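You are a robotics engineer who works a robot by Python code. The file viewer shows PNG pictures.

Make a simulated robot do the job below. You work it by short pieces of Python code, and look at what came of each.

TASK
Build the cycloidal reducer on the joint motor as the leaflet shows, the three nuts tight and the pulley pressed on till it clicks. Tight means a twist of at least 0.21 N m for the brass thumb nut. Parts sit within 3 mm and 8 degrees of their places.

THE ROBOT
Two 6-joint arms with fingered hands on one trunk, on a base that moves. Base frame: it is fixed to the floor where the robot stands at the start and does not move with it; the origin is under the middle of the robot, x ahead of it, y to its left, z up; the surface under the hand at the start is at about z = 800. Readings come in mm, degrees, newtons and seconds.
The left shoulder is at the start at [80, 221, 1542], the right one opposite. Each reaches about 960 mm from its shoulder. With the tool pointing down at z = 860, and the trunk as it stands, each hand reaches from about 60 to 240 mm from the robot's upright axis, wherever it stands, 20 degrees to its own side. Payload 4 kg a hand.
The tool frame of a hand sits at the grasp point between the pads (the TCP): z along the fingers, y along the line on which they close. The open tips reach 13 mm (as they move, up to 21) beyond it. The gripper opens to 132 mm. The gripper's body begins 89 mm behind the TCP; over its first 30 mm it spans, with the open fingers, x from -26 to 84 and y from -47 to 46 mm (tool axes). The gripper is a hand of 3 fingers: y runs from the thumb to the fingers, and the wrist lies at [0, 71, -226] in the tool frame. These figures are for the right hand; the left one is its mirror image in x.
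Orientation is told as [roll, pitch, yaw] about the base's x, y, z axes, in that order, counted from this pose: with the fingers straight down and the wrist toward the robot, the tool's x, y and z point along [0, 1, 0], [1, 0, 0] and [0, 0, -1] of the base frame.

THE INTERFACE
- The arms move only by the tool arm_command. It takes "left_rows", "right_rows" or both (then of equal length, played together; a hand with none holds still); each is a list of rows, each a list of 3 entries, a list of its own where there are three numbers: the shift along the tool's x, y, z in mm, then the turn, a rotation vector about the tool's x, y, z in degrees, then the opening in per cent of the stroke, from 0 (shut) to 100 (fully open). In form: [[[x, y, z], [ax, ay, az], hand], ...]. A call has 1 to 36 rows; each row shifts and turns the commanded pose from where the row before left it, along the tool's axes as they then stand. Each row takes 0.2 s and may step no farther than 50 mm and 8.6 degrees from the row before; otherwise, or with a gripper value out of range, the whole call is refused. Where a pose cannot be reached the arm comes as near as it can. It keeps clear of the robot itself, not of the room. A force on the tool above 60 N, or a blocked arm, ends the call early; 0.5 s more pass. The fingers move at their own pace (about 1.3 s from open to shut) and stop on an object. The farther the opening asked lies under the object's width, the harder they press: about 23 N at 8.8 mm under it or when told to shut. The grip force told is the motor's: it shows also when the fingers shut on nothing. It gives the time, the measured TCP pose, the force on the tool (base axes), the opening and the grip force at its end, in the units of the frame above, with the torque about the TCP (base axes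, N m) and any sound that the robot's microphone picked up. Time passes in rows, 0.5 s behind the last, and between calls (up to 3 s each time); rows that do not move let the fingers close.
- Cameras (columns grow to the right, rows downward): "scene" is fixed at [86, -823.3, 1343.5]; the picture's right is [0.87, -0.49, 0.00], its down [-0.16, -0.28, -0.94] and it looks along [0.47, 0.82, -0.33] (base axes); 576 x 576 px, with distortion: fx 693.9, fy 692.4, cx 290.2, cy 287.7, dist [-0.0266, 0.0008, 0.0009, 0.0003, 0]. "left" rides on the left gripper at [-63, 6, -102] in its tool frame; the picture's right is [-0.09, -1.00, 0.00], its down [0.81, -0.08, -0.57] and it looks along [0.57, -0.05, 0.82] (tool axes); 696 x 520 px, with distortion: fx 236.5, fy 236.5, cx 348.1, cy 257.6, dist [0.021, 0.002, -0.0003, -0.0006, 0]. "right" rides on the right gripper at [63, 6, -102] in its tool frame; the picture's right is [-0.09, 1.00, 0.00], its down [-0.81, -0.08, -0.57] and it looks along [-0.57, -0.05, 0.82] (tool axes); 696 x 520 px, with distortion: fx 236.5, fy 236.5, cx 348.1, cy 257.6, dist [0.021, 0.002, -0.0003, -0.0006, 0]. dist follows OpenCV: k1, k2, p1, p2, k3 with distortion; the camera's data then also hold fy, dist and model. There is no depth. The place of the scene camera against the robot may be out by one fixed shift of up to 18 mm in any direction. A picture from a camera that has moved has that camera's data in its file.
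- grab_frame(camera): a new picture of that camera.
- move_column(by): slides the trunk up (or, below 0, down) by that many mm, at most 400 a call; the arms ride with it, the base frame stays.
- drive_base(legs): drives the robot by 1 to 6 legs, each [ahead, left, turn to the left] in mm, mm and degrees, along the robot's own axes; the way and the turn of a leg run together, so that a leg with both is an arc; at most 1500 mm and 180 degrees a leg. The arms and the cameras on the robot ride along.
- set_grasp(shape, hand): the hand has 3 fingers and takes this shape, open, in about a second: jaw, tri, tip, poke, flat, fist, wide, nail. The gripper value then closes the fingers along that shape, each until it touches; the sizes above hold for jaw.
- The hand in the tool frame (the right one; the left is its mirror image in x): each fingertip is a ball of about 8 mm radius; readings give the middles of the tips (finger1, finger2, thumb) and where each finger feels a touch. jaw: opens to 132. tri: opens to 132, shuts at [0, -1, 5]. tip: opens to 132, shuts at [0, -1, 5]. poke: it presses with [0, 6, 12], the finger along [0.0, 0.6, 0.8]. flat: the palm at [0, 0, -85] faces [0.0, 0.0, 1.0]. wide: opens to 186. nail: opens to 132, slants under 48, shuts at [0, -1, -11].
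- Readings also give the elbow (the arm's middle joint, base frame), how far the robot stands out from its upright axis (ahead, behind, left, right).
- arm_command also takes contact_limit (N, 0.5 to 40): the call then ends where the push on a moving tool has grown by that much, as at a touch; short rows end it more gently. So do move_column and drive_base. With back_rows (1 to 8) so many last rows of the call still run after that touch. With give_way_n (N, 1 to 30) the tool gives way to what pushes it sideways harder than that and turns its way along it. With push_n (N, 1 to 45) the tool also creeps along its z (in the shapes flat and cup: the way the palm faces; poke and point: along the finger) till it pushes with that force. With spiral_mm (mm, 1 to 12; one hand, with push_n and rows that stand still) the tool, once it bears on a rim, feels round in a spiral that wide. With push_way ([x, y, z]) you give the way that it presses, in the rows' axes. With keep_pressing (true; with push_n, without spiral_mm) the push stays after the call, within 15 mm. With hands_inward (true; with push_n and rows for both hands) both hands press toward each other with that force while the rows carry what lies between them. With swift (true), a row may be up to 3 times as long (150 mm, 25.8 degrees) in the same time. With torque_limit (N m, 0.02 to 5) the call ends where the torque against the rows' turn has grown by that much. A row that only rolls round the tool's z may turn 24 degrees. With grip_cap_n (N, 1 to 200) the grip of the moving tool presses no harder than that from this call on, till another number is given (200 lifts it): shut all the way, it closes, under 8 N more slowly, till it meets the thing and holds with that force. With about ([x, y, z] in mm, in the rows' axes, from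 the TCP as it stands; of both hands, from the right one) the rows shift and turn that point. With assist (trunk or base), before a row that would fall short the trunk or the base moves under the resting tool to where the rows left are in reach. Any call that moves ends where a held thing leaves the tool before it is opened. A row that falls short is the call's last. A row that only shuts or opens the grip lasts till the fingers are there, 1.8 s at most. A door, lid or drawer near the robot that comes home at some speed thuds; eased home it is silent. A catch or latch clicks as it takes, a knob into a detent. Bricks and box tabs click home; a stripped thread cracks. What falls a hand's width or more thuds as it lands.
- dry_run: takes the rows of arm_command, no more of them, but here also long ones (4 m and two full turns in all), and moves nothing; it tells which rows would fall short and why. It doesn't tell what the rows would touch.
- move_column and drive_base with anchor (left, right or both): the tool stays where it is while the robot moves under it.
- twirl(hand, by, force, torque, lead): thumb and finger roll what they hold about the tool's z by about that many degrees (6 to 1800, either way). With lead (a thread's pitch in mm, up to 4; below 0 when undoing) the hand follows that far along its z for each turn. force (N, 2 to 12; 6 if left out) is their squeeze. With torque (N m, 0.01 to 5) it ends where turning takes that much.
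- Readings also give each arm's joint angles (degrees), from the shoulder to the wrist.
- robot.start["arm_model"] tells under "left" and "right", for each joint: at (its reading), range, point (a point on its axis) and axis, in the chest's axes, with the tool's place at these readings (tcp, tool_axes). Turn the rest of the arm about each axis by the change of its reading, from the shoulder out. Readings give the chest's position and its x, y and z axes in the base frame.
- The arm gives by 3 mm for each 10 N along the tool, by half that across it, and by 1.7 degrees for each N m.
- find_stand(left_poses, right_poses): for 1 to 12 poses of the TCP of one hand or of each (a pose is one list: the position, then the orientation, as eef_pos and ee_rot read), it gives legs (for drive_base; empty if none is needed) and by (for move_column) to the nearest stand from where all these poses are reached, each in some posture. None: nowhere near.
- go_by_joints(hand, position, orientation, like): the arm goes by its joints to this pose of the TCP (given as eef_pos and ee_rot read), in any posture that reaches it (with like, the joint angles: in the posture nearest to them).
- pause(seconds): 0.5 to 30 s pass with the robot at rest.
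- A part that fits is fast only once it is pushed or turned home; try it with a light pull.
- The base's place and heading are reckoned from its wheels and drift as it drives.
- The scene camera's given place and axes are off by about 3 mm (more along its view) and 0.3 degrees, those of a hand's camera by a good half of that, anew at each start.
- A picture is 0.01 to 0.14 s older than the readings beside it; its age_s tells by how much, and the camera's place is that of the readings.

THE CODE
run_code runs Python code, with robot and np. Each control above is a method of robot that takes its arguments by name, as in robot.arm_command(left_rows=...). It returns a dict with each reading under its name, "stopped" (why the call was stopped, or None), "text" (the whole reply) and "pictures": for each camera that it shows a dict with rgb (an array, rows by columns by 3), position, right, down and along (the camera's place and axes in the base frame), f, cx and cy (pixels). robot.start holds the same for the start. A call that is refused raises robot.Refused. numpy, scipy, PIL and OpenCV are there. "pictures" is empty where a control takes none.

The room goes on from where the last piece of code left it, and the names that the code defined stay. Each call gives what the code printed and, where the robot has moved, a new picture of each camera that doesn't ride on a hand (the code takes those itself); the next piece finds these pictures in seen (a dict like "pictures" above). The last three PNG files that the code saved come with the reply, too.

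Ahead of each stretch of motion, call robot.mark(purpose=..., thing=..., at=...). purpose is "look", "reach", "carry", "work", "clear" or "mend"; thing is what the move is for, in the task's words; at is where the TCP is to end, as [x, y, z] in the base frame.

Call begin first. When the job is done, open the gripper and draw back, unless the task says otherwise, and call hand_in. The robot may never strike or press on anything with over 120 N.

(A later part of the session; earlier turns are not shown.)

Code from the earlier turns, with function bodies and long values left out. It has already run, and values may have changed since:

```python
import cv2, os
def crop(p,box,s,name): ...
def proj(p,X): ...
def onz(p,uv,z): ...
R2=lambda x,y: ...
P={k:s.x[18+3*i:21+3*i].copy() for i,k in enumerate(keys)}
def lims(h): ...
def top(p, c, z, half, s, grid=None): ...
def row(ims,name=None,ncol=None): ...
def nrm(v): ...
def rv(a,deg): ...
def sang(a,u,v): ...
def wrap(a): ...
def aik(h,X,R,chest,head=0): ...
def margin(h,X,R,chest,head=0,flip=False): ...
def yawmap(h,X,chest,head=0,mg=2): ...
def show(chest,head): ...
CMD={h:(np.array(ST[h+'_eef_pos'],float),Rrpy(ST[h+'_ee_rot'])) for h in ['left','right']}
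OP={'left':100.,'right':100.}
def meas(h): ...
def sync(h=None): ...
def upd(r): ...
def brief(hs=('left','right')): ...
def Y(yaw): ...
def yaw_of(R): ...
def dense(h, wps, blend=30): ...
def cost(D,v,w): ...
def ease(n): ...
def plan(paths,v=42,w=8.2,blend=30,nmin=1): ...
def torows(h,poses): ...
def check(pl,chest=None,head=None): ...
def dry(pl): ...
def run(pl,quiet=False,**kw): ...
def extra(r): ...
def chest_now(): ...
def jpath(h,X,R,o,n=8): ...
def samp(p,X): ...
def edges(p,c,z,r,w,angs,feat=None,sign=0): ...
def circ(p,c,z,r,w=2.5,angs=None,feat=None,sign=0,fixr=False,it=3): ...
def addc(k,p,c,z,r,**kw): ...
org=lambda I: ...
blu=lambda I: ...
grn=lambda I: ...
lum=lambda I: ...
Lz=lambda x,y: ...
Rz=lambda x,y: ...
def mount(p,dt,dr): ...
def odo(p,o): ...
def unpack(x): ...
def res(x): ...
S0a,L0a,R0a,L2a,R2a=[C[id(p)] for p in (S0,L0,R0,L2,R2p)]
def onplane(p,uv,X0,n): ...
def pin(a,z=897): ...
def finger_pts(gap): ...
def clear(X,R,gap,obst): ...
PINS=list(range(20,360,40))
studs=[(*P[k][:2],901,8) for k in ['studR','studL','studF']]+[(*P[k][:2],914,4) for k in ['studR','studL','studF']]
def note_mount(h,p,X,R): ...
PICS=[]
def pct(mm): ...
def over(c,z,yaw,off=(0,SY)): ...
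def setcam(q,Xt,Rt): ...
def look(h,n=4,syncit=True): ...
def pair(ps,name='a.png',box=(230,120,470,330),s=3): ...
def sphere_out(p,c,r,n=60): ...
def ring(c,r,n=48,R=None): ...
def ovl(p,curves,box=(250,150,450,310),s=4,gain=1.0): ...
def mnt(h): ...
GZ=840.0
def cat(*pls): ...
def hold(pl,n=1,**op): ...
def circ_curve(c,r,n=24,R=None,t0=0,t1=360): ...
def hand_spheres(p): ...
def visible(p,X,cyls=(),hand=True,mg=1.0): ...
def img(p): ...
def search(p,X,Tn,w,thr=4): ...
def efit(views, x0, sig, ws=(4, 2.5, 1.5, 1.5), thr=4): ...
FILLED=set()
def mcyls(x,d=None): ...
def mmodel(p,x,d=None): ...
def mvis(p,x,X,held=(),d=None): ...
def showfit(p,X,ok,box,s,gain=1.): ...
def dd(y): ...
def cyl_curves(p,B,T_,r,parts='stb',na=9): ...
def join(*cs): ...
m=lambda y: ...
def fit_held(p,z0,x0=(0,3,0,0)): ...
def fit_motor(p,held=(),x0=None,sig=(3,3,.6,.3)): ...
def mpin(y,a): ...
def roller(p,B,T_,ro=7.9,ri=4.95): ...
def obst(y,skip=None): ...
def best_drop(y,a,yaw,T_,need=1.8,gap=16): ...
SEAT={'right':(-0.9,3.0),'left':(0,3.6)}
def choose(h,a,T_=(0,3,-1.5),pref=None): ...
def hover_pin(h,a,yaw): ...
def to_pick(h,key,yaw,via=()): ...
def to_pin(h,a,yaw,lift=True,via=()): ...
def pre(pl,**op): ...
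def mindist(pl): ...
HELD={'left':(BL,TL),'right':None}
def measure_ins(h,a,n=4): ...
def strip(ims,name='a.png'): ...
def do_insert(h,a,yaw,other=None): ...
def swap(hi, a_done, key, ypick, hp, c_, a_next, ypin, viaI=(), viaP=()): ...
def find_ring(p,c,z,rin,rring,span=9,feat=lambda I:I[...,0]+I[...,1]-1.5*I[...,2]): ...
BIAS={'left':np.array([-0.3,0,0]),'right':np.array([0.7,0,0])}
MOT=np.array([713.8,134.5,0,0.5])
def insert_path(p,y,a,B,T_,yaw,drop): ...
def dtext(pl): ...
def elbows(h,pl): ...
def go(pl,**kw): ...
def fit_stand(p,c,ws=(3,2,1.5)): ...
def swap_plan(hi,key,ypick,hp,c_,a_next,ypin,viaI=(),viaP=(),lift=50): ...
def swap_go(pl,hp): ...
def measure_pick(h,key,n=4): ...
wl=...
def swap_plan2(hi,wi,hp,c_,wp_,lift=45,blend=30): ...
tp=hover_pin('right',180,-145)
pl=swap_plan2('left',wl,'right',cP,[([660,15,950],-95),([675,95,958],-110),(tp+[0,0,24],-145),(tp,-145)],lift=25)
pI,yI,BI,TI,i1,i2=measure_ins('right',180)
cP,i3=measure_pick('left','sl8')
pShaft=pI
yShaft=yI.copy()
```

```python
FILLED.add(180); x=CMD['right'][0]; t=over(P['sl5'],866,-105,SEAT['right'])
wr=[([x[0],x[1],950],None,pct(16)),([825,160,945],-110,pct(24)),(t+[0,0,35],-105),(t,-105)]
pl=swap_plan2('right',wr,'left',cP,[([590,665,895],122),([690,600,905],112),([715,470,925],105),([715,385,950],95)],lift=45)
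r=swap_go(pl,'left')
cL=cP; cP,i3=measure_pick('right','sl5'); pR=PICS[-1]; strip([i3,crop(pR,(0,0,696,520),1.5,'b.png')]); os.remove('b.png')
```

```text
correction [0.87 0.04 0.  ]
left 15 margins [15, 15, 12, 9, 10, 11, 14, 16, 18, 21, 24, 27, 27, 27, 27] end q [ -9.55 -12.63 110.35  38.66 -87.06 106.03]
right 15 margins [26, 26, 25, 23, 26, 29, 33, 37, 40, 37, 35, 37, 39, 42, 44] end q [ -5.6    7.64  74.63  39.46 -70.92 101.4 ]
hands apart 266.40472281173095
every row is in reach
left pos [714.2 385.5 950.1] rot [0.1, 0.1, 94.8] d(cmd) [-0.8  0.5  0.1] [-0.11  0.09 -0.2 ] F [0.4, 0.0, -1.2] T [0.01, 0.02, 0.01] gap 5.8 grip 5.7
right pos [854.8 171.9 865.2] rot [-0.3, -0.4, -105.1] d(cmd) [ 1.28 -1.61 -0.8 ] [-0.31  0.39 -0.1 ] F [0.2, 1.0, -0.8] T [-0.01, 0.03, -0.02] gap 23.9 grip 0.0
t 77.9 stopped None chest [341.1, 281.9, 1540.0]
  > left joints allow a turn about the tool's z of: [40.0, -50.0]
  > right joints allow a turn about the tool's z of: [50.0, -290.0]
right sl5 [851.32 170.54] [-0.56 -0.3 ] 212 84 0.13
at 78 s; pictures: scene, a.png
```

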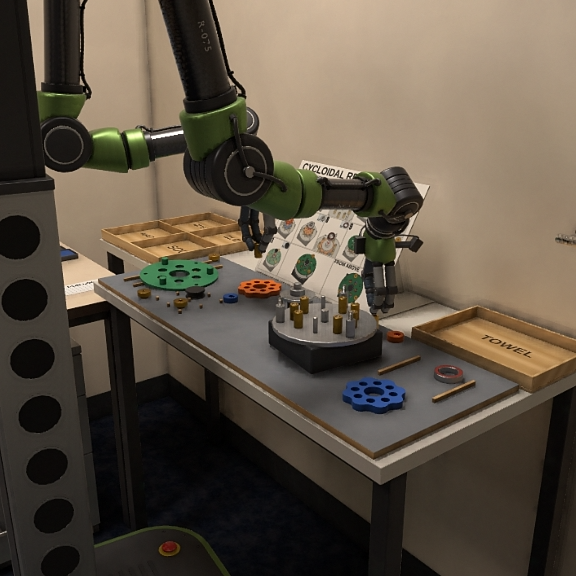

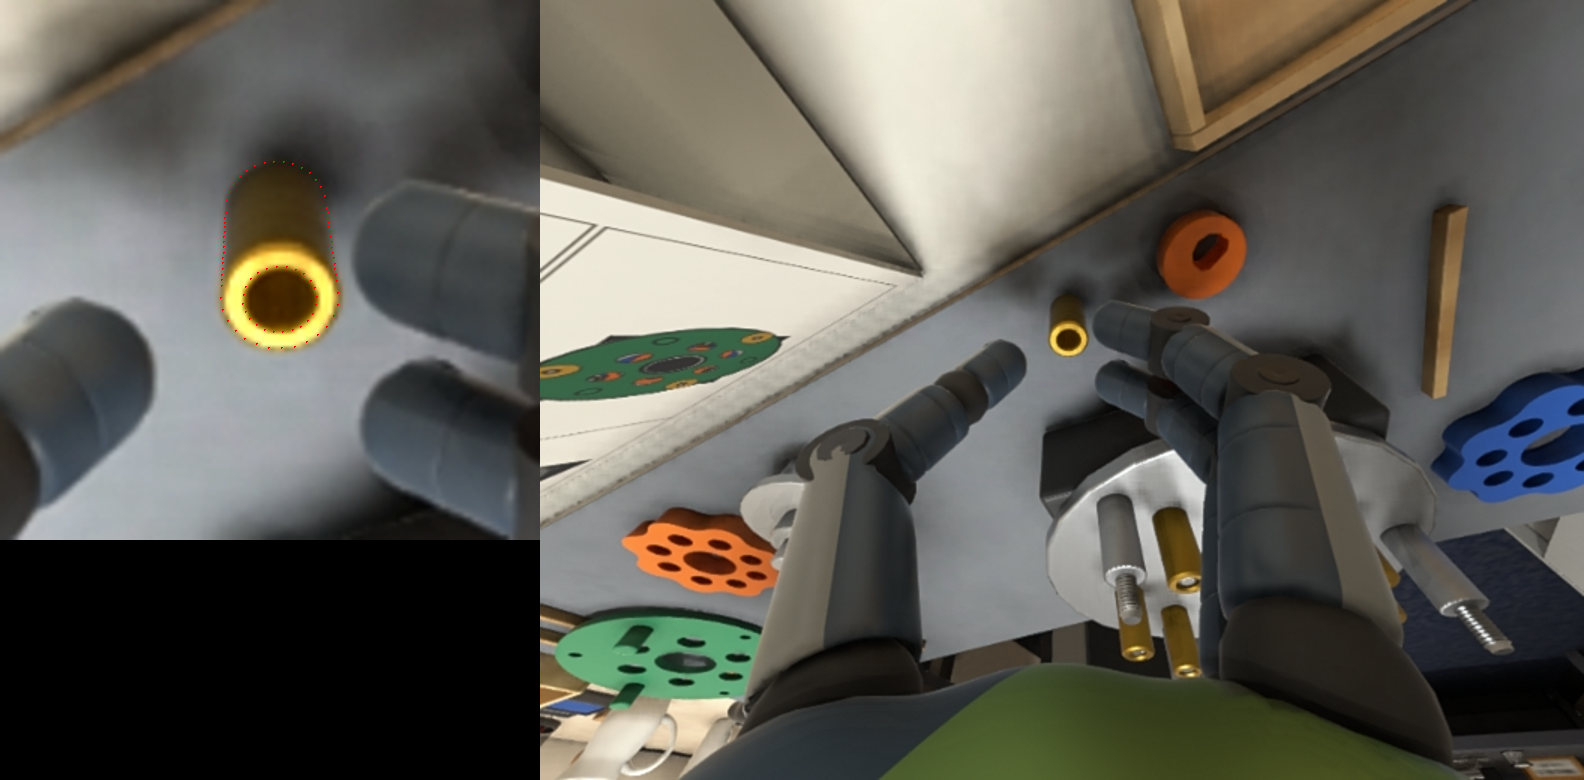

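```python
pOcam=pR
def seq(h,*parts):
    # parts: ('path',waypoints,kwargs) or ('grip',opening); planned one after the other
    keep=dict(CMD),dict(OP); out=[]
    try:
        for pt in parts:
            if pt[0]=='path': ps=plan({h:pt[1]},**(pt[2] if len(pt)>2 else {}))[h]
            else: ps=[(*CMD[h],pt[1])]
            out+=ps; CMD[h]=ps[-1][:2]; OP[h]=ps[-1][2]
    finally: CMD.update(keep[0]); OP.update(keep[1])
    return {h:out}
g=over(cP,GZ,-105,SEAT['right']); tp=hover_pin('right',220,-115)
pl=seq('right',('path',[(over(cP,857,-105,SEAT['right']),-105),(g,-105,pct(19))],dict(v=9,blend=3)),('grip',pct(19)),('grip',0.))
robot.mark(purpose='reach',thing='brass roller',at=list(g)); r=go(pl,grip_cap_n=8)
HELD['right']=(np.array([-1,2,28.6]),np.array([-1,3,-1.]))
pl=plan({'right':[(g+[0,0,85],-105),([805,150,962],-108),(tp+[0,0,28],-115),(tp,-115)]},blend=30)
robot.mark(purpose='carry',thing='brass roller to its pin',at=list(tp)); r=go(pl)
pI,yI,BI,TI,i1,i2=measure_ins('right',220); strip([i2,i1])
```

```text
right pos [852.4 174.4 840.6] rot [-0.3, 0.1, -105.1] d(cmd) [-0.56  1.19  0.6 ] [ 0.17  0.26 -0.1 ] F [-0.2, 0.0, -0.5] T [0.0, -0.03, 0.01] gap 7.7 grip 7.6
t 80.3 stopped None chest [341.2, 282.0, 1540.0]
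  > right joints allow a turn about the tool's z of: [50.0, -290.0]
right pos [673.  100.9 932.1] rot [0.1, -0.1, -114.5] d(cmd) [-0.71  0.62  0.  ] [-0.13 -0.05  0.5 ] F [-0.2, -0.1, 0.2] T [0.0, -0.02, 0.01] gap 7.4 grip 8.1
t 82.7 stopped None chest [339.9, 281.8, 1540.6]
  > right joints allow a turn about the tool's z of: [50.0, -50.0]
right roller top [-0.22  3.38 -0.82] foot [ 0.    2.07 28.75] n 58 0.16 [0.24 0.06 0.36 0.18 0.13]
right motor [713.48 133.92   0.02   0.59] n 161 0.14 [0.03 0.04 0.09 0.02]
foot-pin [0.76 0.72 5.12]
at 83 s; pictures: scene, a.png
```

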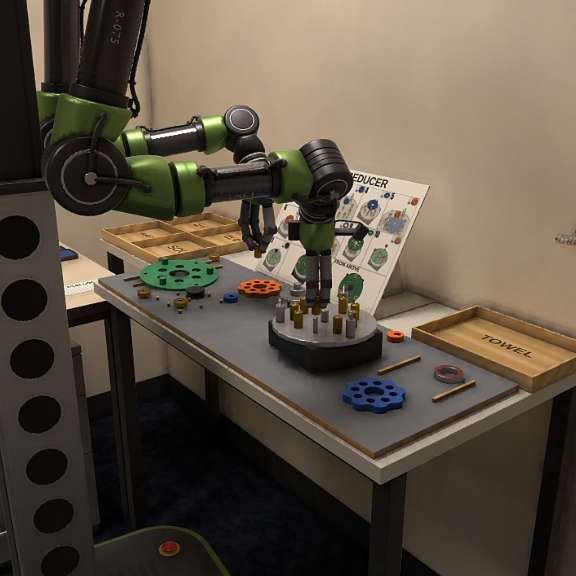

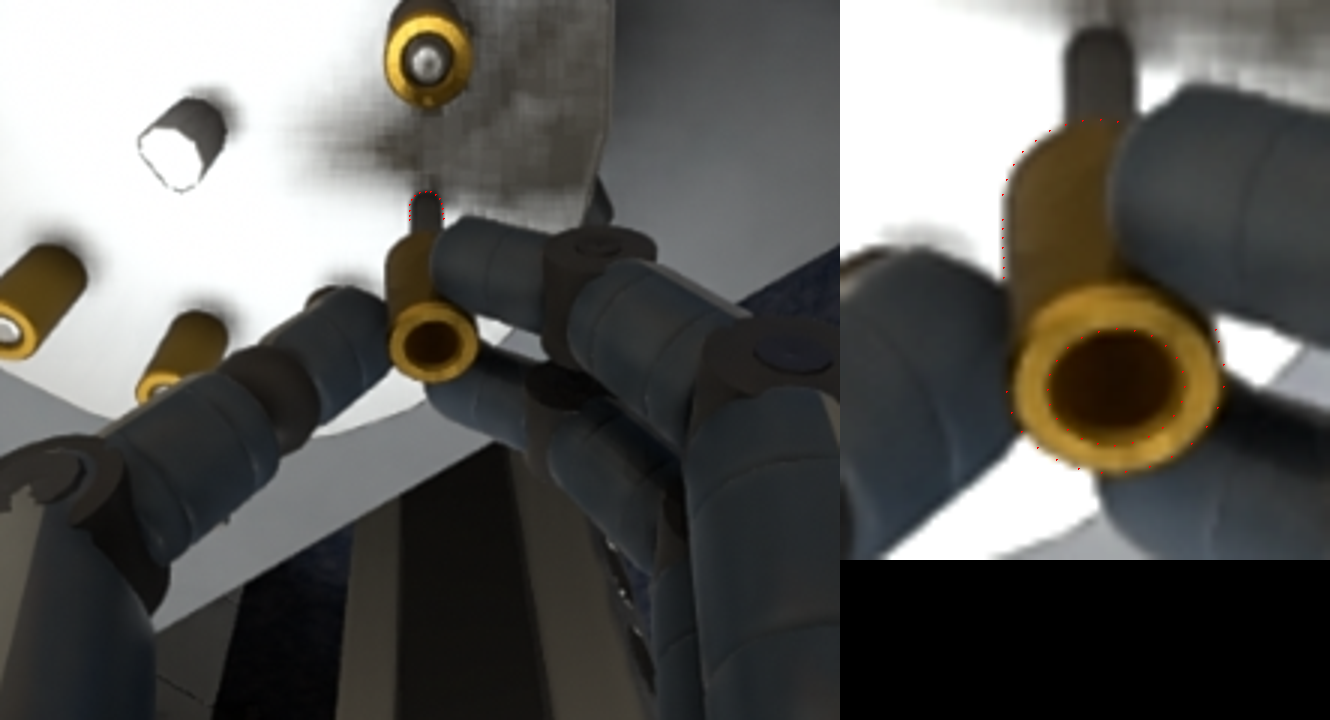

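```python
r=do_insert('right',220,-115)
FILLED.add(220)
def resetcam(q): return setcam(q,q['X'],q['R'])
# orange cam close-up, shaft close-up
c=circ(pOcam,P['ocam'],823.3,16,sign=-1,feat=org); print(c)
ims=[top(pOcam,c[0],823.3,24,12,5),top(pShaft,[*yShaft[:2]],891.5+yShaft[2],12,24,5),top(pI,[*yI[:2]],891.5+yI[2],12,24,5)]
strip(ims,'b.png'); print(yShaft,yI)
print('sticks',onz(R0a,[R2(769,187),R2(917,147),R2(788,358),R2(911,331)],817))
```

```text
right pos [672.  102.3 899.5] rot [0.0, 0.4, -115.3] d(cmd) [-0.66  1.53  0.83] [ 0.36 -0.17 -0.3 ] F [0.1, -0.5, -0.1] T [-0.04, 0.01, -0.01] gap 6.8 grip 8.4
t 84.9 stopped None chest [339.6, 281.8, 1540.6]
drop 0.5 clear 9.8
(array([856.55, 111.24, 823.3 ]), 16.03, 0.07)
[714.9  134.05   0.06   0.6 ] [713.48 133.92   0.02   0.59]
sticks [[ 742.26    6.17  817.  ]
 [ 839.83   17.68  817.  ]
 [ 757.69 -112.42  817.  ]
 [ 856.24 -100.38  817.  ]]
at 85 s; pictures: scene, a.png, b.png
```

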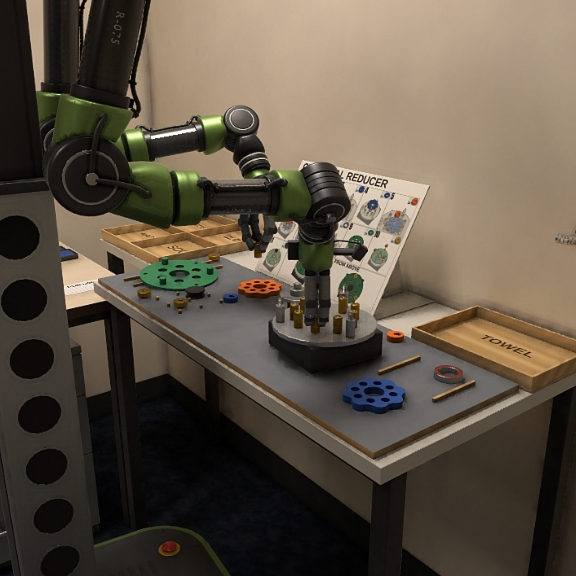

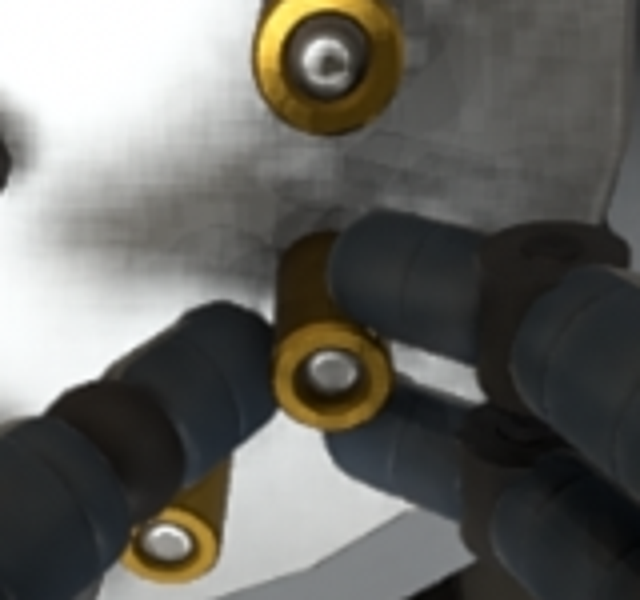

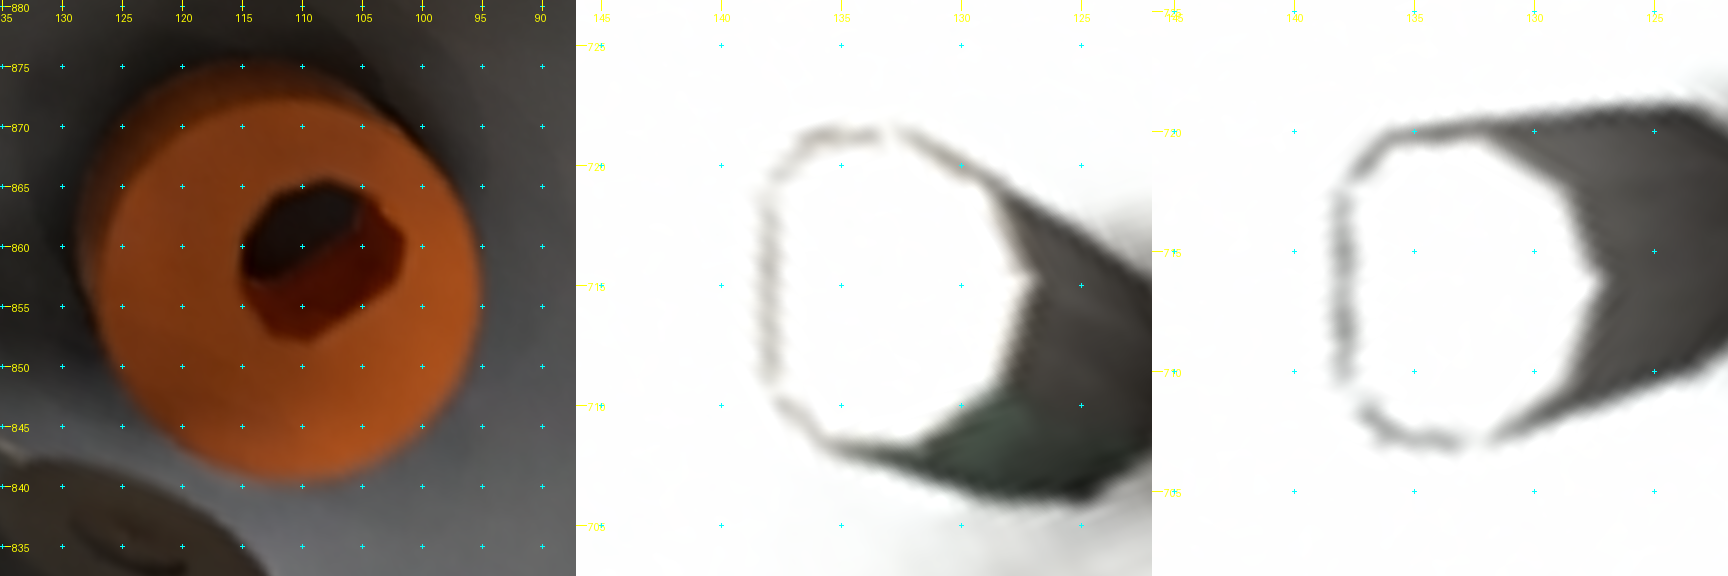

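```python
def Rg(yaw,pitch): return Y(yaw)@rv([1,0,0],pitch)
x=CMD['right'][0]; pR=PICS[-1]
for yw in (-139.8,-94.8):
    t=over(P['bluedisc'],850,yw,(0,-0.5)); 
    wr=[([x[0],x[1],950],None,pct(16)),([700,-10,925],yw+.3*(-115-yw),pct(80)),(t+[0,0,22],yw,pct(104)),(t,yw,pct(104))]
    OP['right']=pct(16); pl=plan({'right':wr,'left':to_pin('left',60,88,lift=False)},blend=30); OP['right']=0; pl=pre(pl,right=pct(16))
    check(pl); print(yw,mindist(pl),dtext(pl)[:200],elbows('right',pl)[-1])
```

```text
right 9 margins [37, 33, 29, 31, 32, 33, 36, 38, 40] end q [ 37.12 -15.27  95.68  40.39 -74.48  93.85]
left 9 margins [27, 28, 30, 32, 34, 36, 38, 41, 43] end q [-37.7    5.05  88.88  33.69 -71.51 121.03]
-139.8 250.07302314460483 every row is in reach [ 366.22   97.97 1168.89]
right 9 margins [37, 33, 29, 22, 16, 11, 10, 11, 13] end q [  35.52   -7.23   88.49   34.36 -101.99   60.66]
left 9 margins [27, 28, 30, 32, 34, 36, 38, 41, 43] end q [-37.7    5.05  88.88  33.69 -71.51 121.03]
-94.8 250.09130302361456 every row is in reach [ 408.15   66.23 1164.01]
at 85 s; pictures: scene
```

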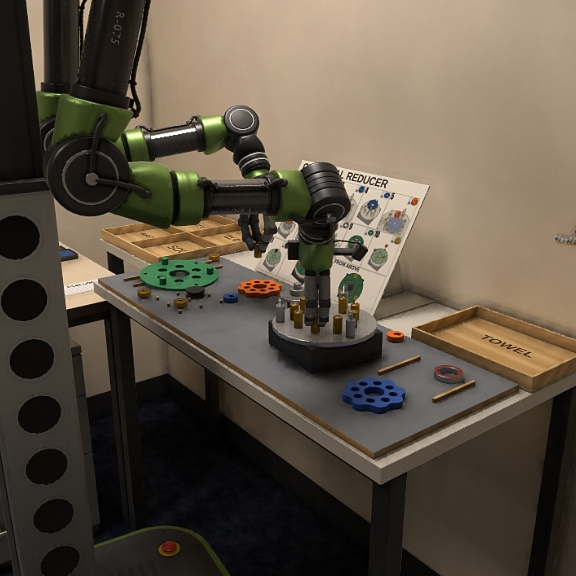

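```python
yw=-139.8; t=over(P['bluedisc'],850,yw,(0,-0.5))
wr=[([x[0],x[1],952],None,pct(16)),([695,-25,942],-132,pct(80)),(t+[0,0,25],yw,pct(104)),(t,yw,pct(104))]
OP['right']=pct(16); pl=plan({'right':wr,'left':to_pin('left',60,88,lift=False)},blend=30); OP['right']=0; pl=pre(pl,right=pct(16))
r=swap_go(pl,'left')
pI,yI,BI,TI,i1,i2=measure_ins('left',60); strip([i2,i1])
pD=look('right',8); crop(pD,(180,90,520,350),4,'b.png')
top(pD,P['bluedisc'],823.7,56,10,10).save('c.png')
```

```text
right pos [685.5 -55.6 850.5] rot [-0.1, 0.2, -139.9] d(cmd) [ 0.03 -0.79  0.5 ] [ 0.21 -0.09 -0.1 ] F [0.3, -0.8, -1.0] T [0.01, 0.03, 0.01] gap 105.2 grip 0.2
left pos [739.9 178.3 934.2] rot [0.2, 0.1, 87.6] d(cmd) [-0.84 -1.38  2.1 ] [-0.09  0.2  -0.4 ] F [-1.3, 0.0, -0.5] T [0.0, 0.02, 0.01] gap 5.4 grip 5.2
t 88.0 stopped None chest [341.8, 282.3, 1541.7]
  > left joints allow a turn about the tool's z of: [70.0, -40.0]
  > right joints allow a turn about the tool's z of: [60.0, -70.0]
left roller top [ 0.85  3.86 -1.18] foot [ 1.4   4.41 28.41] n 58 0.14 [0.25 0.05 0.38 0.31 0.17]
left motor [713.61 133.43   0.97   0.69] n 168 0.26 [0.05 0.04 0.13 0.03]
foot-pin [-0.78  1.    6.29]
at 88 s; pictures: scene, a.png, b.png, c.png
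```

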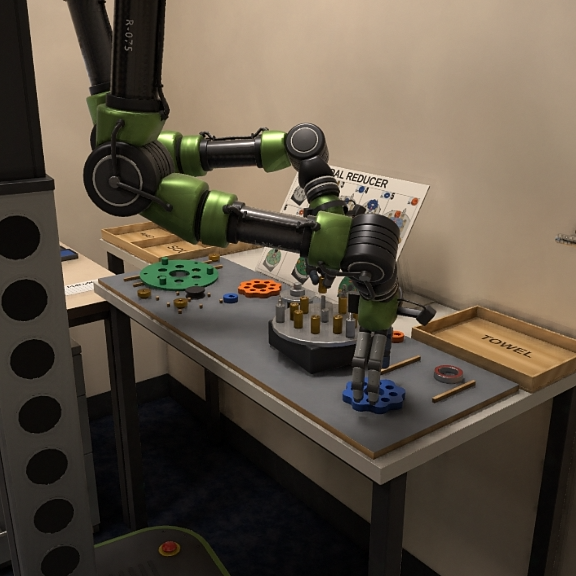

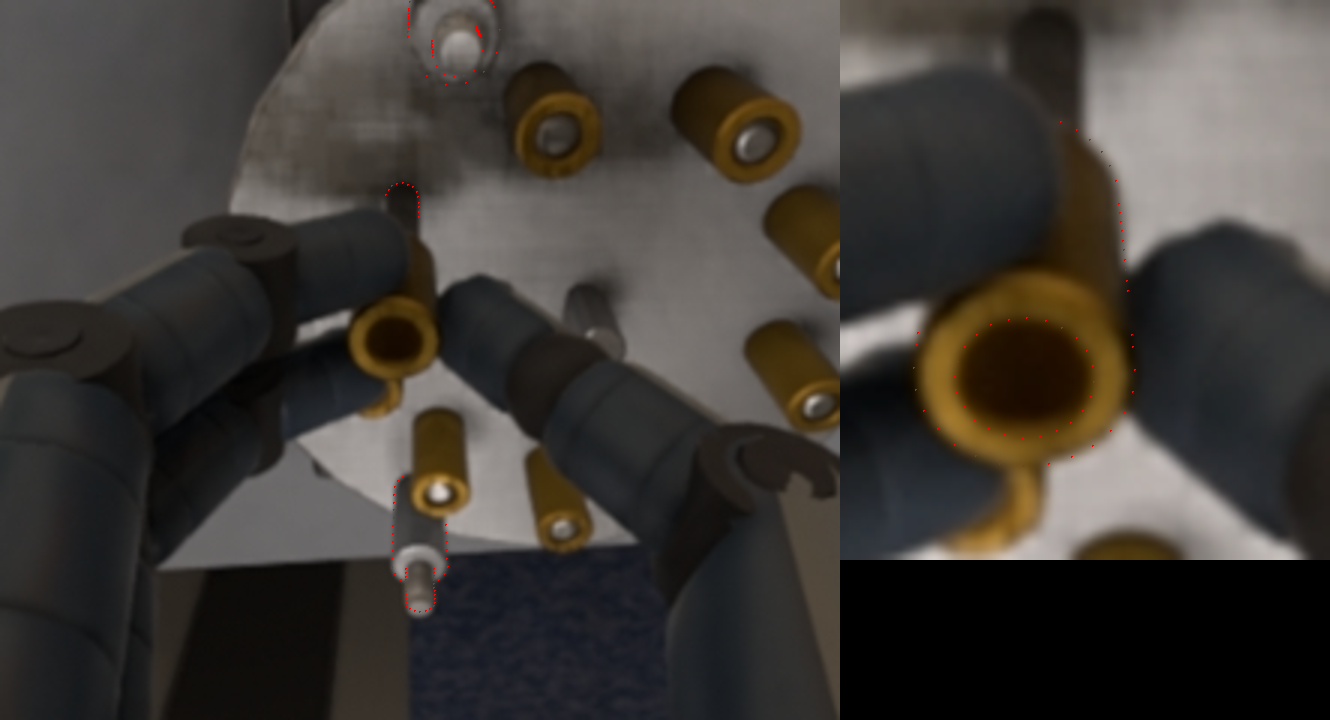

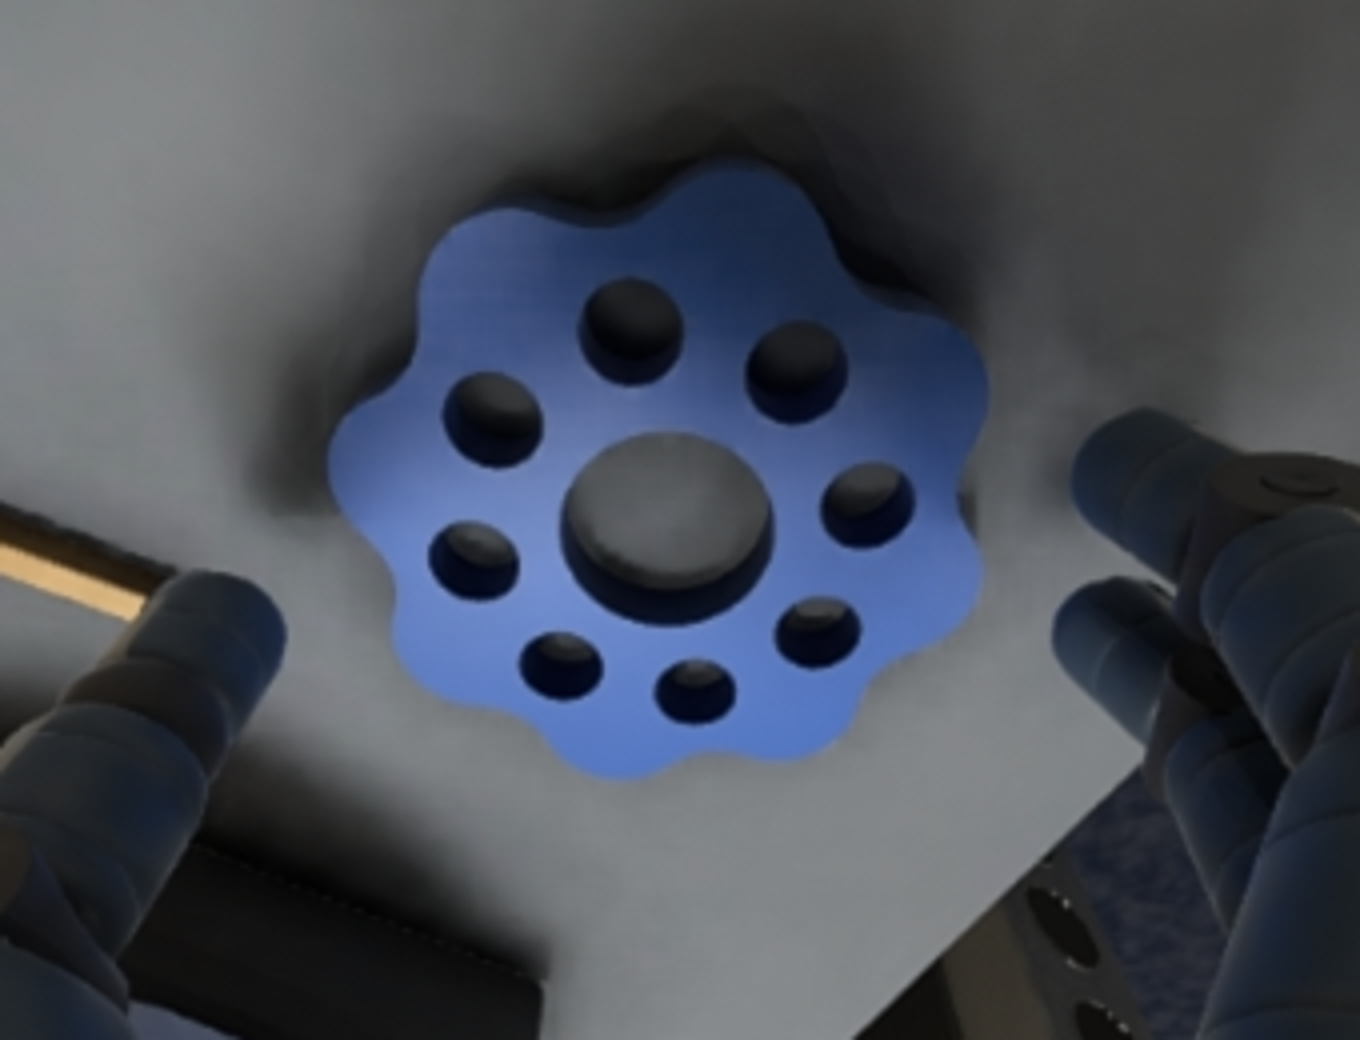

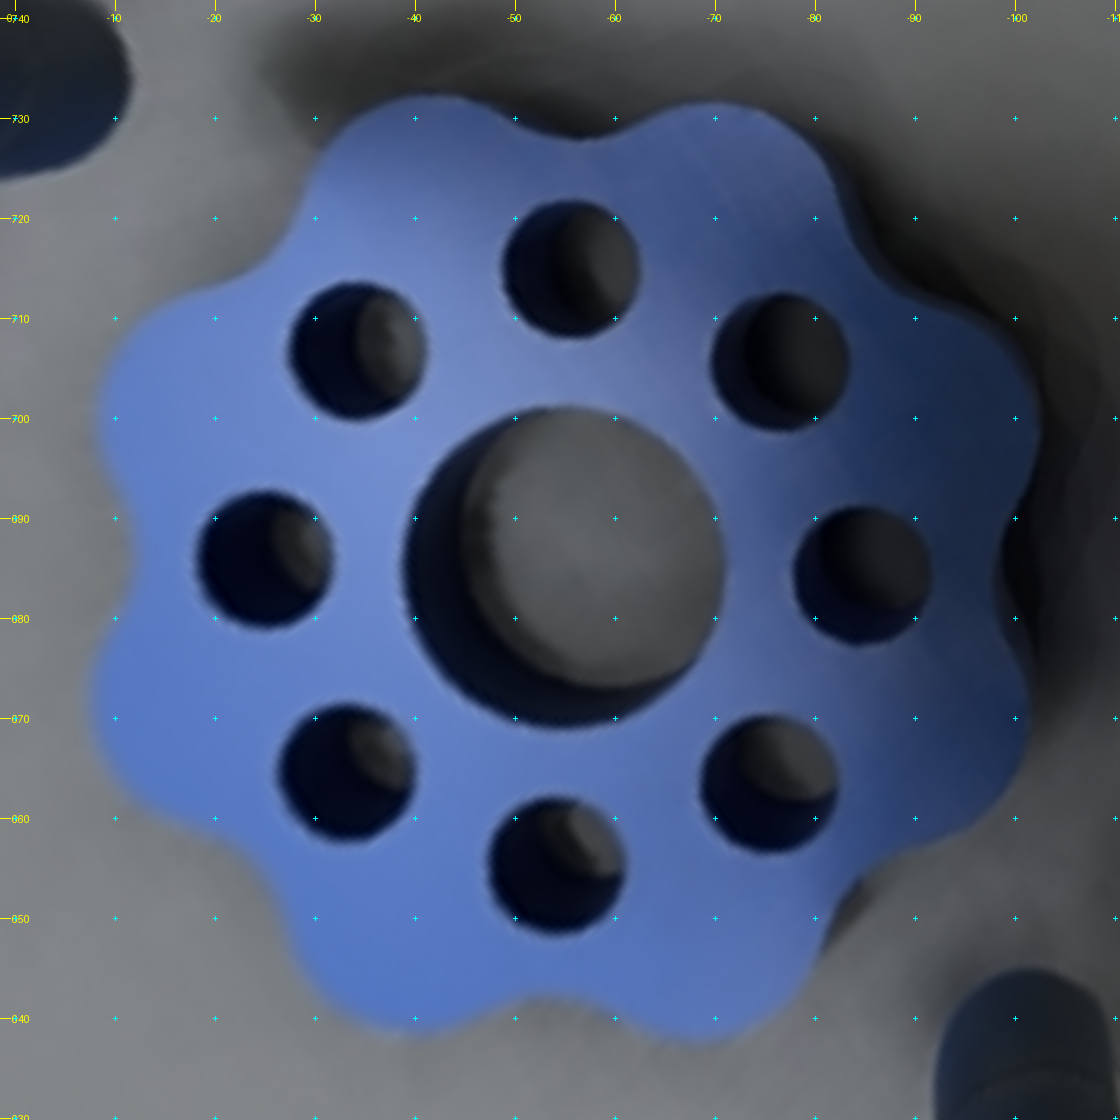

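```python
r=do_insert('left',60,88); FILLED.add(60)
ims=[]; seen_t=set()
for q in PICS:
    if q['h']=='left' and q['t'] not in seen_t:
        seen_t.add(q['t'])
        if visible(q,P['bcam'][None],mg=2)[0]:
            resetcam(q); print(q['t'],q['position']); ims.append(top(q,P['bcam'],823,22,9,5))
row(ims[:8],'b.png',4)
```

```text
left pos [740.  178.8 898.6] rot [-0.3, 0.2, 88.1] d(cmd) [-1.17  1.67 -0.68] [-0.21 -0.29  0.1 ] F [1.5, -0.3, 0.8] T [-0.02, -0.03, -0.03] gap 5.7 grip 5.4
t 90.2 stopped None chest [342.0, 282.2, 1541.7]
drop 0.5 clear 8.5
11.4 [836.53 591.87 969.49]
12.7 [838.32 561.85 967.12]
15.4 [836.72 561.09 941.29]
18.2 [ 753.69  314.2  1045.77]
41.9 [ 762.33   53.77 1034.55]
44.2 [ 760.36   51.9  1001.93]
49.8 [ 599.78  538.92 1007.38]
53.2 [544.65 703.08 967.64]
55.5 [540.25 706.32 941.44]
88.0 [ 803.04  181.66 1035.01]
90.2 [ 801.53  182.63 1000.32]
at 90 s; pictures: scene, a.png, b.png
```

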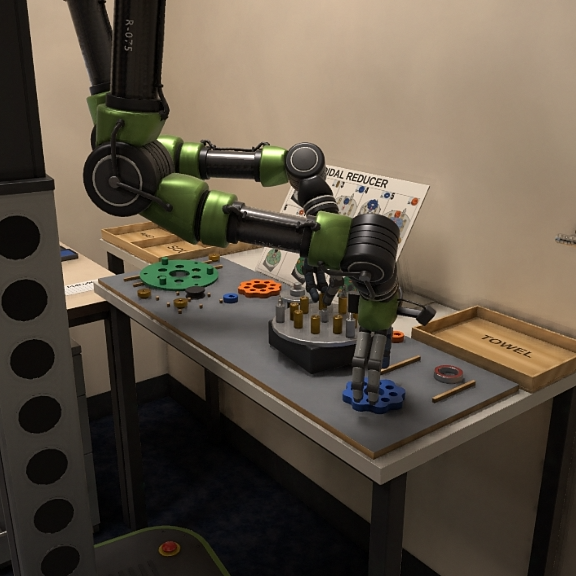

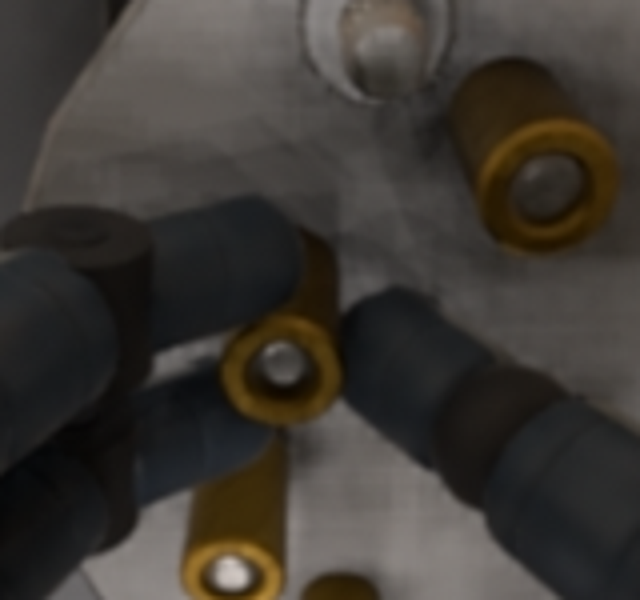

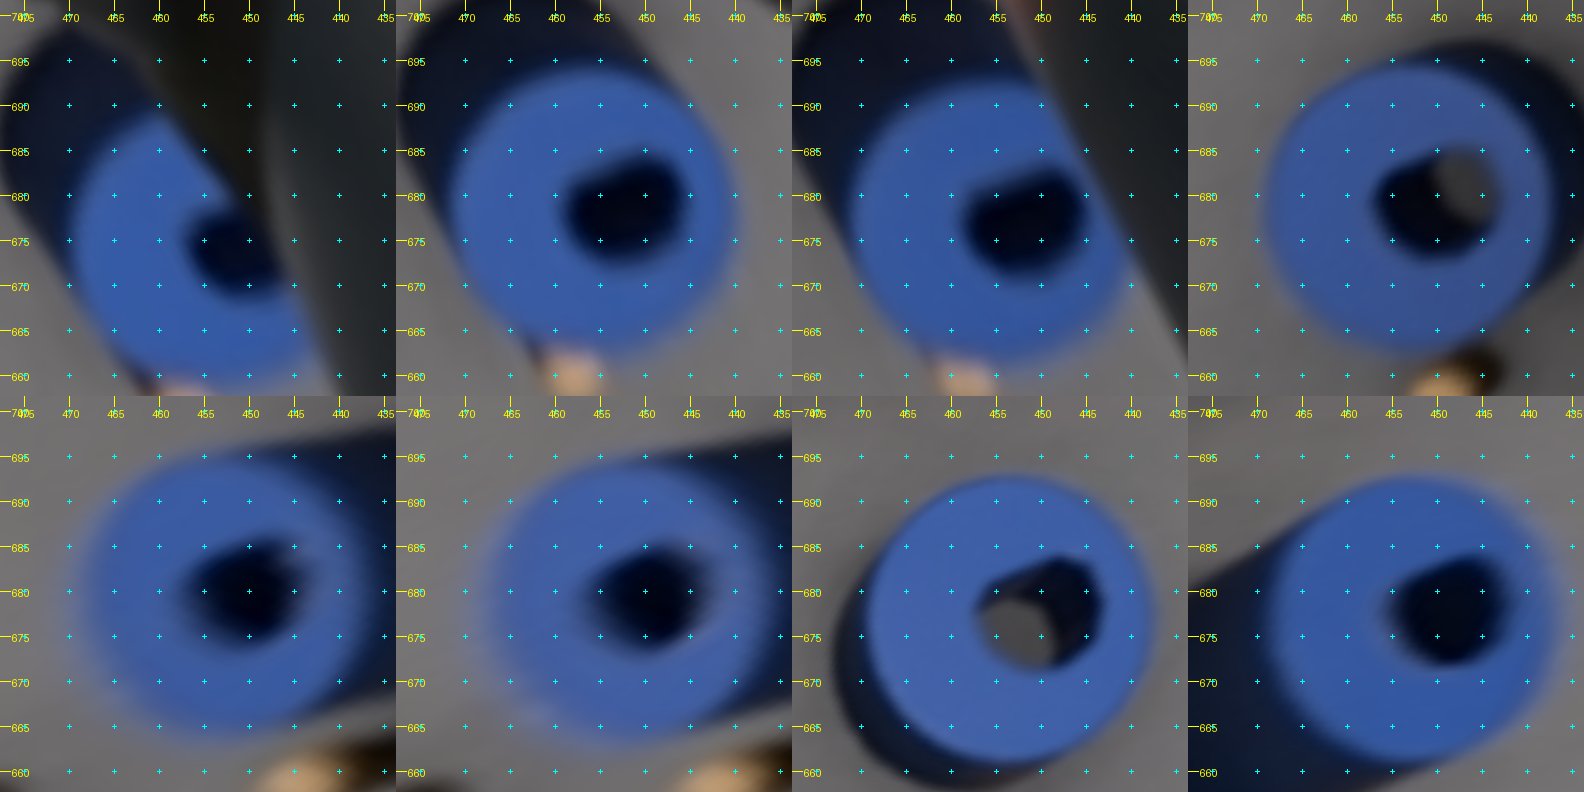

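```python
def dpoly(r,fl):
    a=np.radians([72,108,144,180,216,252,288]); V=np.c_[r*np.cos(a),r*np.sin(a)]
    A=r*np.array([np.cos(np.radians(36)),np.sin(np.radians(36))]); u=(fl-V[0,0])/(A[0]-V[0,0]); c=V[0]+u*(A-V[0])
    return np.vstack([c,V,c*[1,-1]])
def poly_curve(V,ns):
    Pn=[];Tn=[]
    for i in range(len(V)):
        a,b=V[i],V[(i+1)%len(V)]
        for u in (np.arange(ns[i])+1)/(ns[i]+1): Pn.append([*(a+u*(b-a)),0]); Tn.append([*nrm(b-a),0])
    return np.array(Pn),np.array(Tn)
NS=[1,3,3,3,3,3,3,1,9]
def xf(c,X,R): return c[0]@R.T+X,c[1]@R.T
CAM=dict(ro=16.0,rh=7.4,fl=4.6,e=3.0,h=11.5)
def cam_model(p,X,R,sg,d=None):
    d=d or CAM; c=X+R@[0,sg*d['e'],0]
    return join(xf(poly_curve(dpoly(d['rh'],d['fl']),NS),X,R),xf(circ_curve([0,0,0],d['ro'],48),c,R),cyl_curves(p,c-R[:,2]*d['h'],c,d['ro'],'b',15))
Rz_=lambda a:rv([0,0,1],a)
q=[q for q in PICS if q['h']=='left' and q['t']==49.8][-1]
ims=[]
for p,c0,ph,sg in [(pOcam,(858.5,108.3),-146,-1),(q,(678,450.3),25,1)]:
    m=lambda y:cam_model(p,np.array([y[0],y[1],823.3]),Rz_(y[2]),sg,dict(zip(['ro','rh','fl','e','h'],y[3:])))
    y,inf=efit([(p,m,lambda y,X:visible(p,X))],[*c0,ph,16,7.4,4.6,3,11.5],[2,2,8,.5,.5,.5,.5,1.5],ws=(3,2,1.5,1.5)); print(y,inf['n'],inf['med'],inf['sd'])
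    u=proj(p,[[y[0],y[1],823]])[0].astype(int); ims.append(showfit(p,m(y)[0],inf['D'][0][0],(u[0]-40,u[1]-40,u[0]+40,u[1]+40),7,1.4))
    if sg<0: OC=y.copy()
    else: BC=y.copy()
def shaft_model(p,X,ang,r=7.,fl=4.2):
    return xf(poly_curve(dpoly(r,fl),NS),X,Rz_(ang))
for p,yy in [(pShaft,yShaft),(L0a,np.array([714.46,135.35,0.19,0.48]))]:
    m=lambda y:shaft_model(p,np.array([y[0],y[1],891.5+yy[2]]),y[2],y[3],y[4])
    y,inf=efit([(p,m,lambda y,X:visible(p,X))],[*yy[:2],90.5,7,4.2],[1,1,4,.5,.5],ws=(1.5,1.5)); print('shaft',y,y[:2]-yy[:2],inf['n'],inf['med'],inf['sd'])
u=proj(pShaft,[[*yShaft[:2],885]])[0].astype(int); ims.append(ovl(pShaft,[(shaft_model(pShaft,np.array([*yShaft[:2],z]),90.5)[0],(255,0,0)) for z in (891.5,869.4)],(u[0]-25,u[1]-25,u[0]+25,u[1]+25),11))
strip(ims)
def disc_curves(d):
    t=np.linspace(0,2*np.pi,160,endpoint=False); f=lambda t:(55*np.exp(1j*t)-d['e']*np.exp(9j*t))
    def g(t):
        dz=(55j*np.exp(1j*t)-9j*d['e']*np.exp(9j*t)); return f(t)+1j*dz/abs(dz)*d['off']
    z=g(t); dz=g(t+1e-4)-z; dz/=abs(dz)
    cs=[(np.c_[z.real,z.imag,0*t],np.c_[dz.real,dz.imag,0*t]),circ_curve([0,0,0],d['rc'],40)]
    for k in range(8): a=np.radians(45*k+d['ha']); cs.append(circ_curve([d['RH']*np.cos(a),d['RH']*np.sin(a),0],d['rh'],14))
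    return join(*cs)
DISC=dict(e=3.,off=8.8,rc=16.15,RH=30.,rh=6.9,ha=0.)
m=lambda y:xf(disc_curves(dict(zip(DISC,y[4:]))),np.array([y[0],y[1],y[2]]),Rz_(y[3]))
y,inf=efit([(pD,m,lambda y,X:visible(pD,X))],[685.2,-55,823.7,-1.5,*DISC.values()],[2,2,.01,3,.5,.5,.5,.5,.5,2],ws=(3,2,1.5)); print(y,inf['n'],inf['med'],inf['sd']); BD=y.copy()
showfit(pD,m(y)[0],inf['D'][0][0],(240,110,450,300),6,1.3).save('b.png')
```

```text
[ 858.37  108.35 -144.07   15.89    7.19    4.64    3.44   12.28] 92 0.11 [0.08 0.07 1.29 0.04 0.06 0.12 0.08 0.37]
[678.05 450.52  20.58  15.85   7.23   4.63   3.26  11.15] 92 0.11 [0.08 0.09 1.32 0.04 0.08 0.11 0.11 0.27]
shaft [715.07 134.06  90.2    6.91   4.44] [0.18 0.01] 29 0.11 [0.07 0.11 1.58 0.07 0.14]
shaft [714.6  135.11  90.3    6.92   4.29] [ 0.14 -0.24] 29 0.09 [0.1  0.11 1.4  0.09 0.13]
[685.07 -54.88 823.7   -1.51   3.44   8.76  16.17  29.85   6.91   0.03] 312 0.11 [0.02 0.02 0.01 0.06 0.03 0.02 0.04 0.03 0.02 0.09]
at 90 s; pictures: a.png, b.png
```

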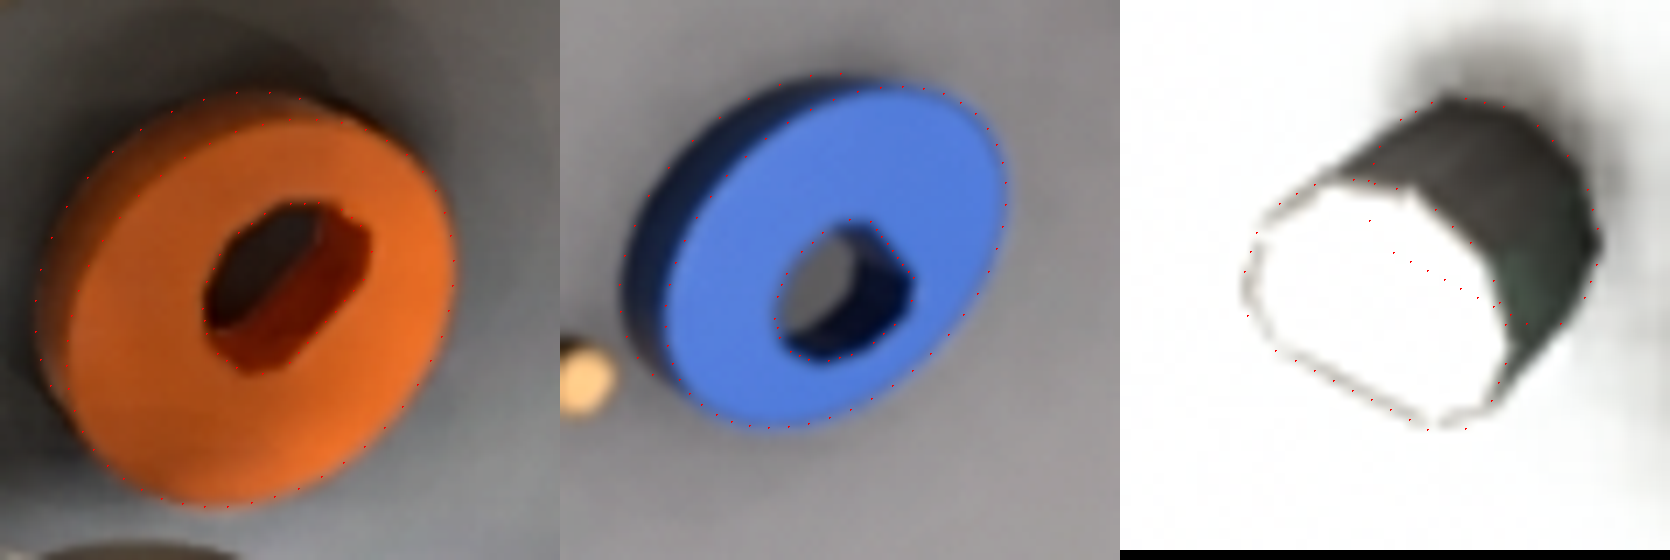

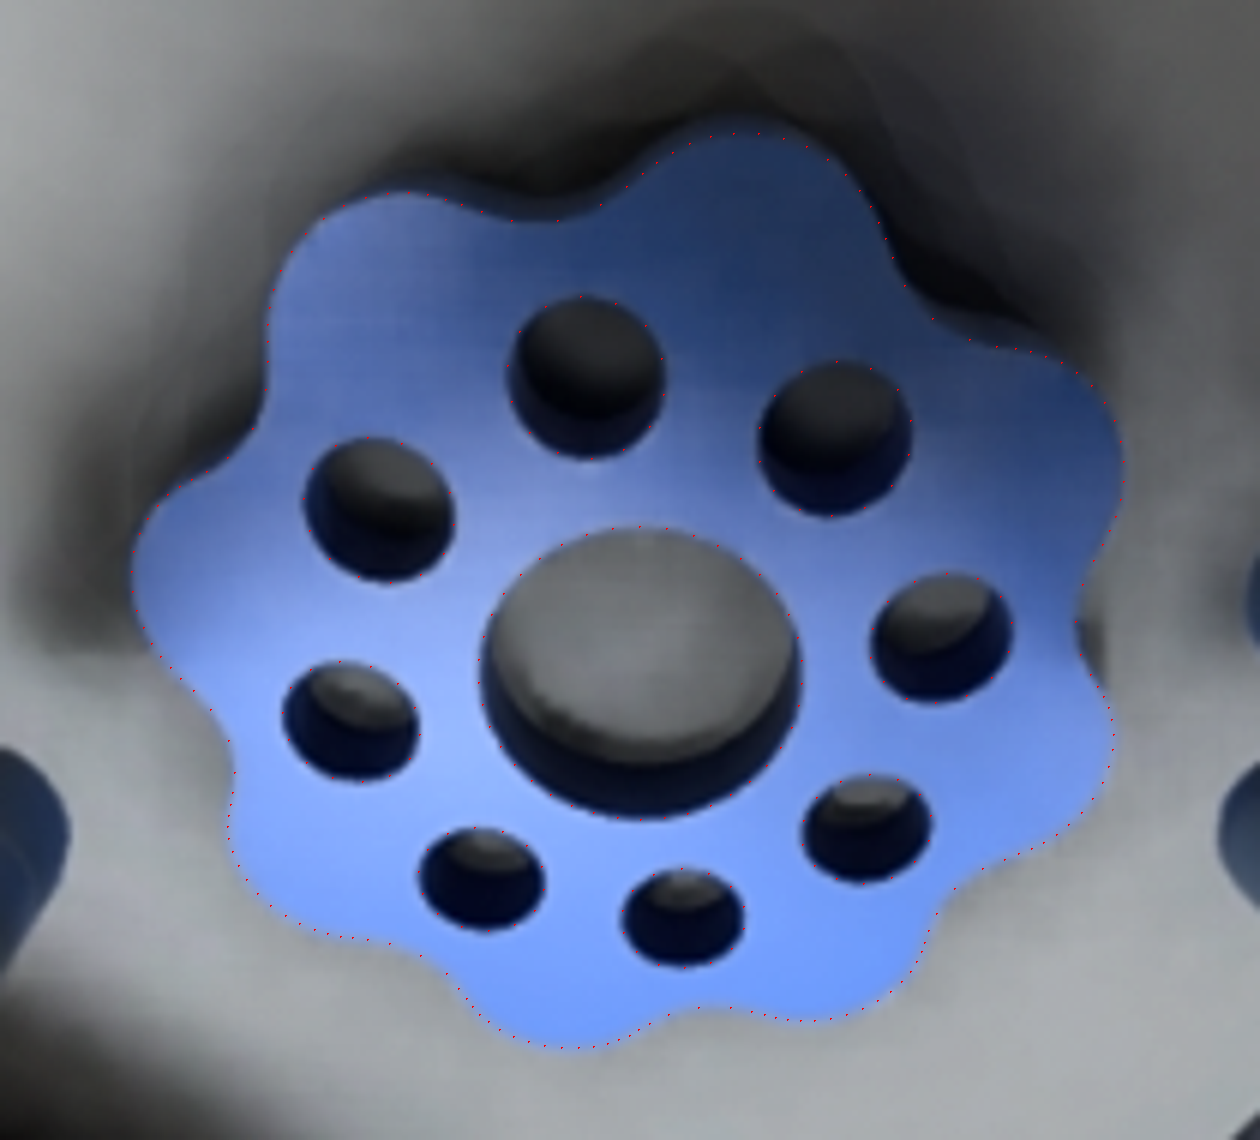

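```python
CAM.update(ro=15.9,rh=7.23,fl=4.64,e=3.45,h=11.5); DISC.update(e=3.45,off=8.62,rc=16.22,RH=29.95,rh=6.93,ha=0.)
q18=[q for q in PICS if q['h']=='left' and q['t']==18.2][-1]
strip([top(q,P['bcam'],819,45,7,5),top(q18,P['bcam'],819,45,7,5)])
def finger_pts(gap):
    t=gap/2+8.5; k1=np.interp(t,[10,28,60,74],[25,39,64,74]); k2=np.interp(t,[10,28,74],[40,47,58]); out=[]
    for x,sg,z0 in [(12,1,5.1),(-12,1,5.1),(0,-1,3.7)]:
        ks=[(t,z0,8),(k1,-11.5 if sg>0 else -13.5,8.7),(k2,-43,10.5)]
        for a,b in zip(ks[:-1],ks[1:]):
            for u in np.linspace(0,1,8):
                k=np.array(a)*(1-u)+np.array(b)*u; out.append([x,sg*k[0]-.5,k[1],k[2]])
    return np.array(out)
ch,hd=chest_now(); rol=[(*mpin(MOT,a)[:2],899,8) for a in PINS]+studs
cc=np.array([MOT[0]-3.45,MOT[1]])
for yw in range(95,140,5):
    X=over(cc,869.4+8+5,yw,(0,1.2)); yp=yw-69.8
    print(yw,[round(float(clear(X,Rg(yw,-2),g,rol)),1) for g in (26,33)],[int(margin('left',X+[0,0,dz],Rg(yw,-2),ch,hd)[0]) for dz in (0,50)],'pick',yp,[int(margin('left',over(P['bcam'],z,yp),Rg(yp,-2),ch,hd)[0]) for z in (825,850,880)])
```

```text
95 [1.0, -0.6] [39, 35] pick 25.200000000000003 [4, 0, -4]
100 [3.2, 1.8] [33, 29] pick 30.200000000000003 [5, 1, -2]
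105 [2.7, 1.5] [26, 23] pick 35.2 [7, 3, -1]
110 [1.1, -0.6] [19, 16] pick 40.2 [9, 5, 0]
115 [0.2, -1.9] [12, 10] pick 45.2 [10, 7, 2]
120 [0.1, -2.3] [5, 3] pick 50.2 [12, 9, 4]
125 [0.7, -1.7] [-2, -3] pick 55.2 [15, 11, 7]
130 [1.7, -0.3] [-5, -6] pick 60.2 [17, 13, 9]
135 [3.2, 1.4] [1, 0] pick 65.2 [19, 16, 12]
at 90 s; pictures: a.png
```

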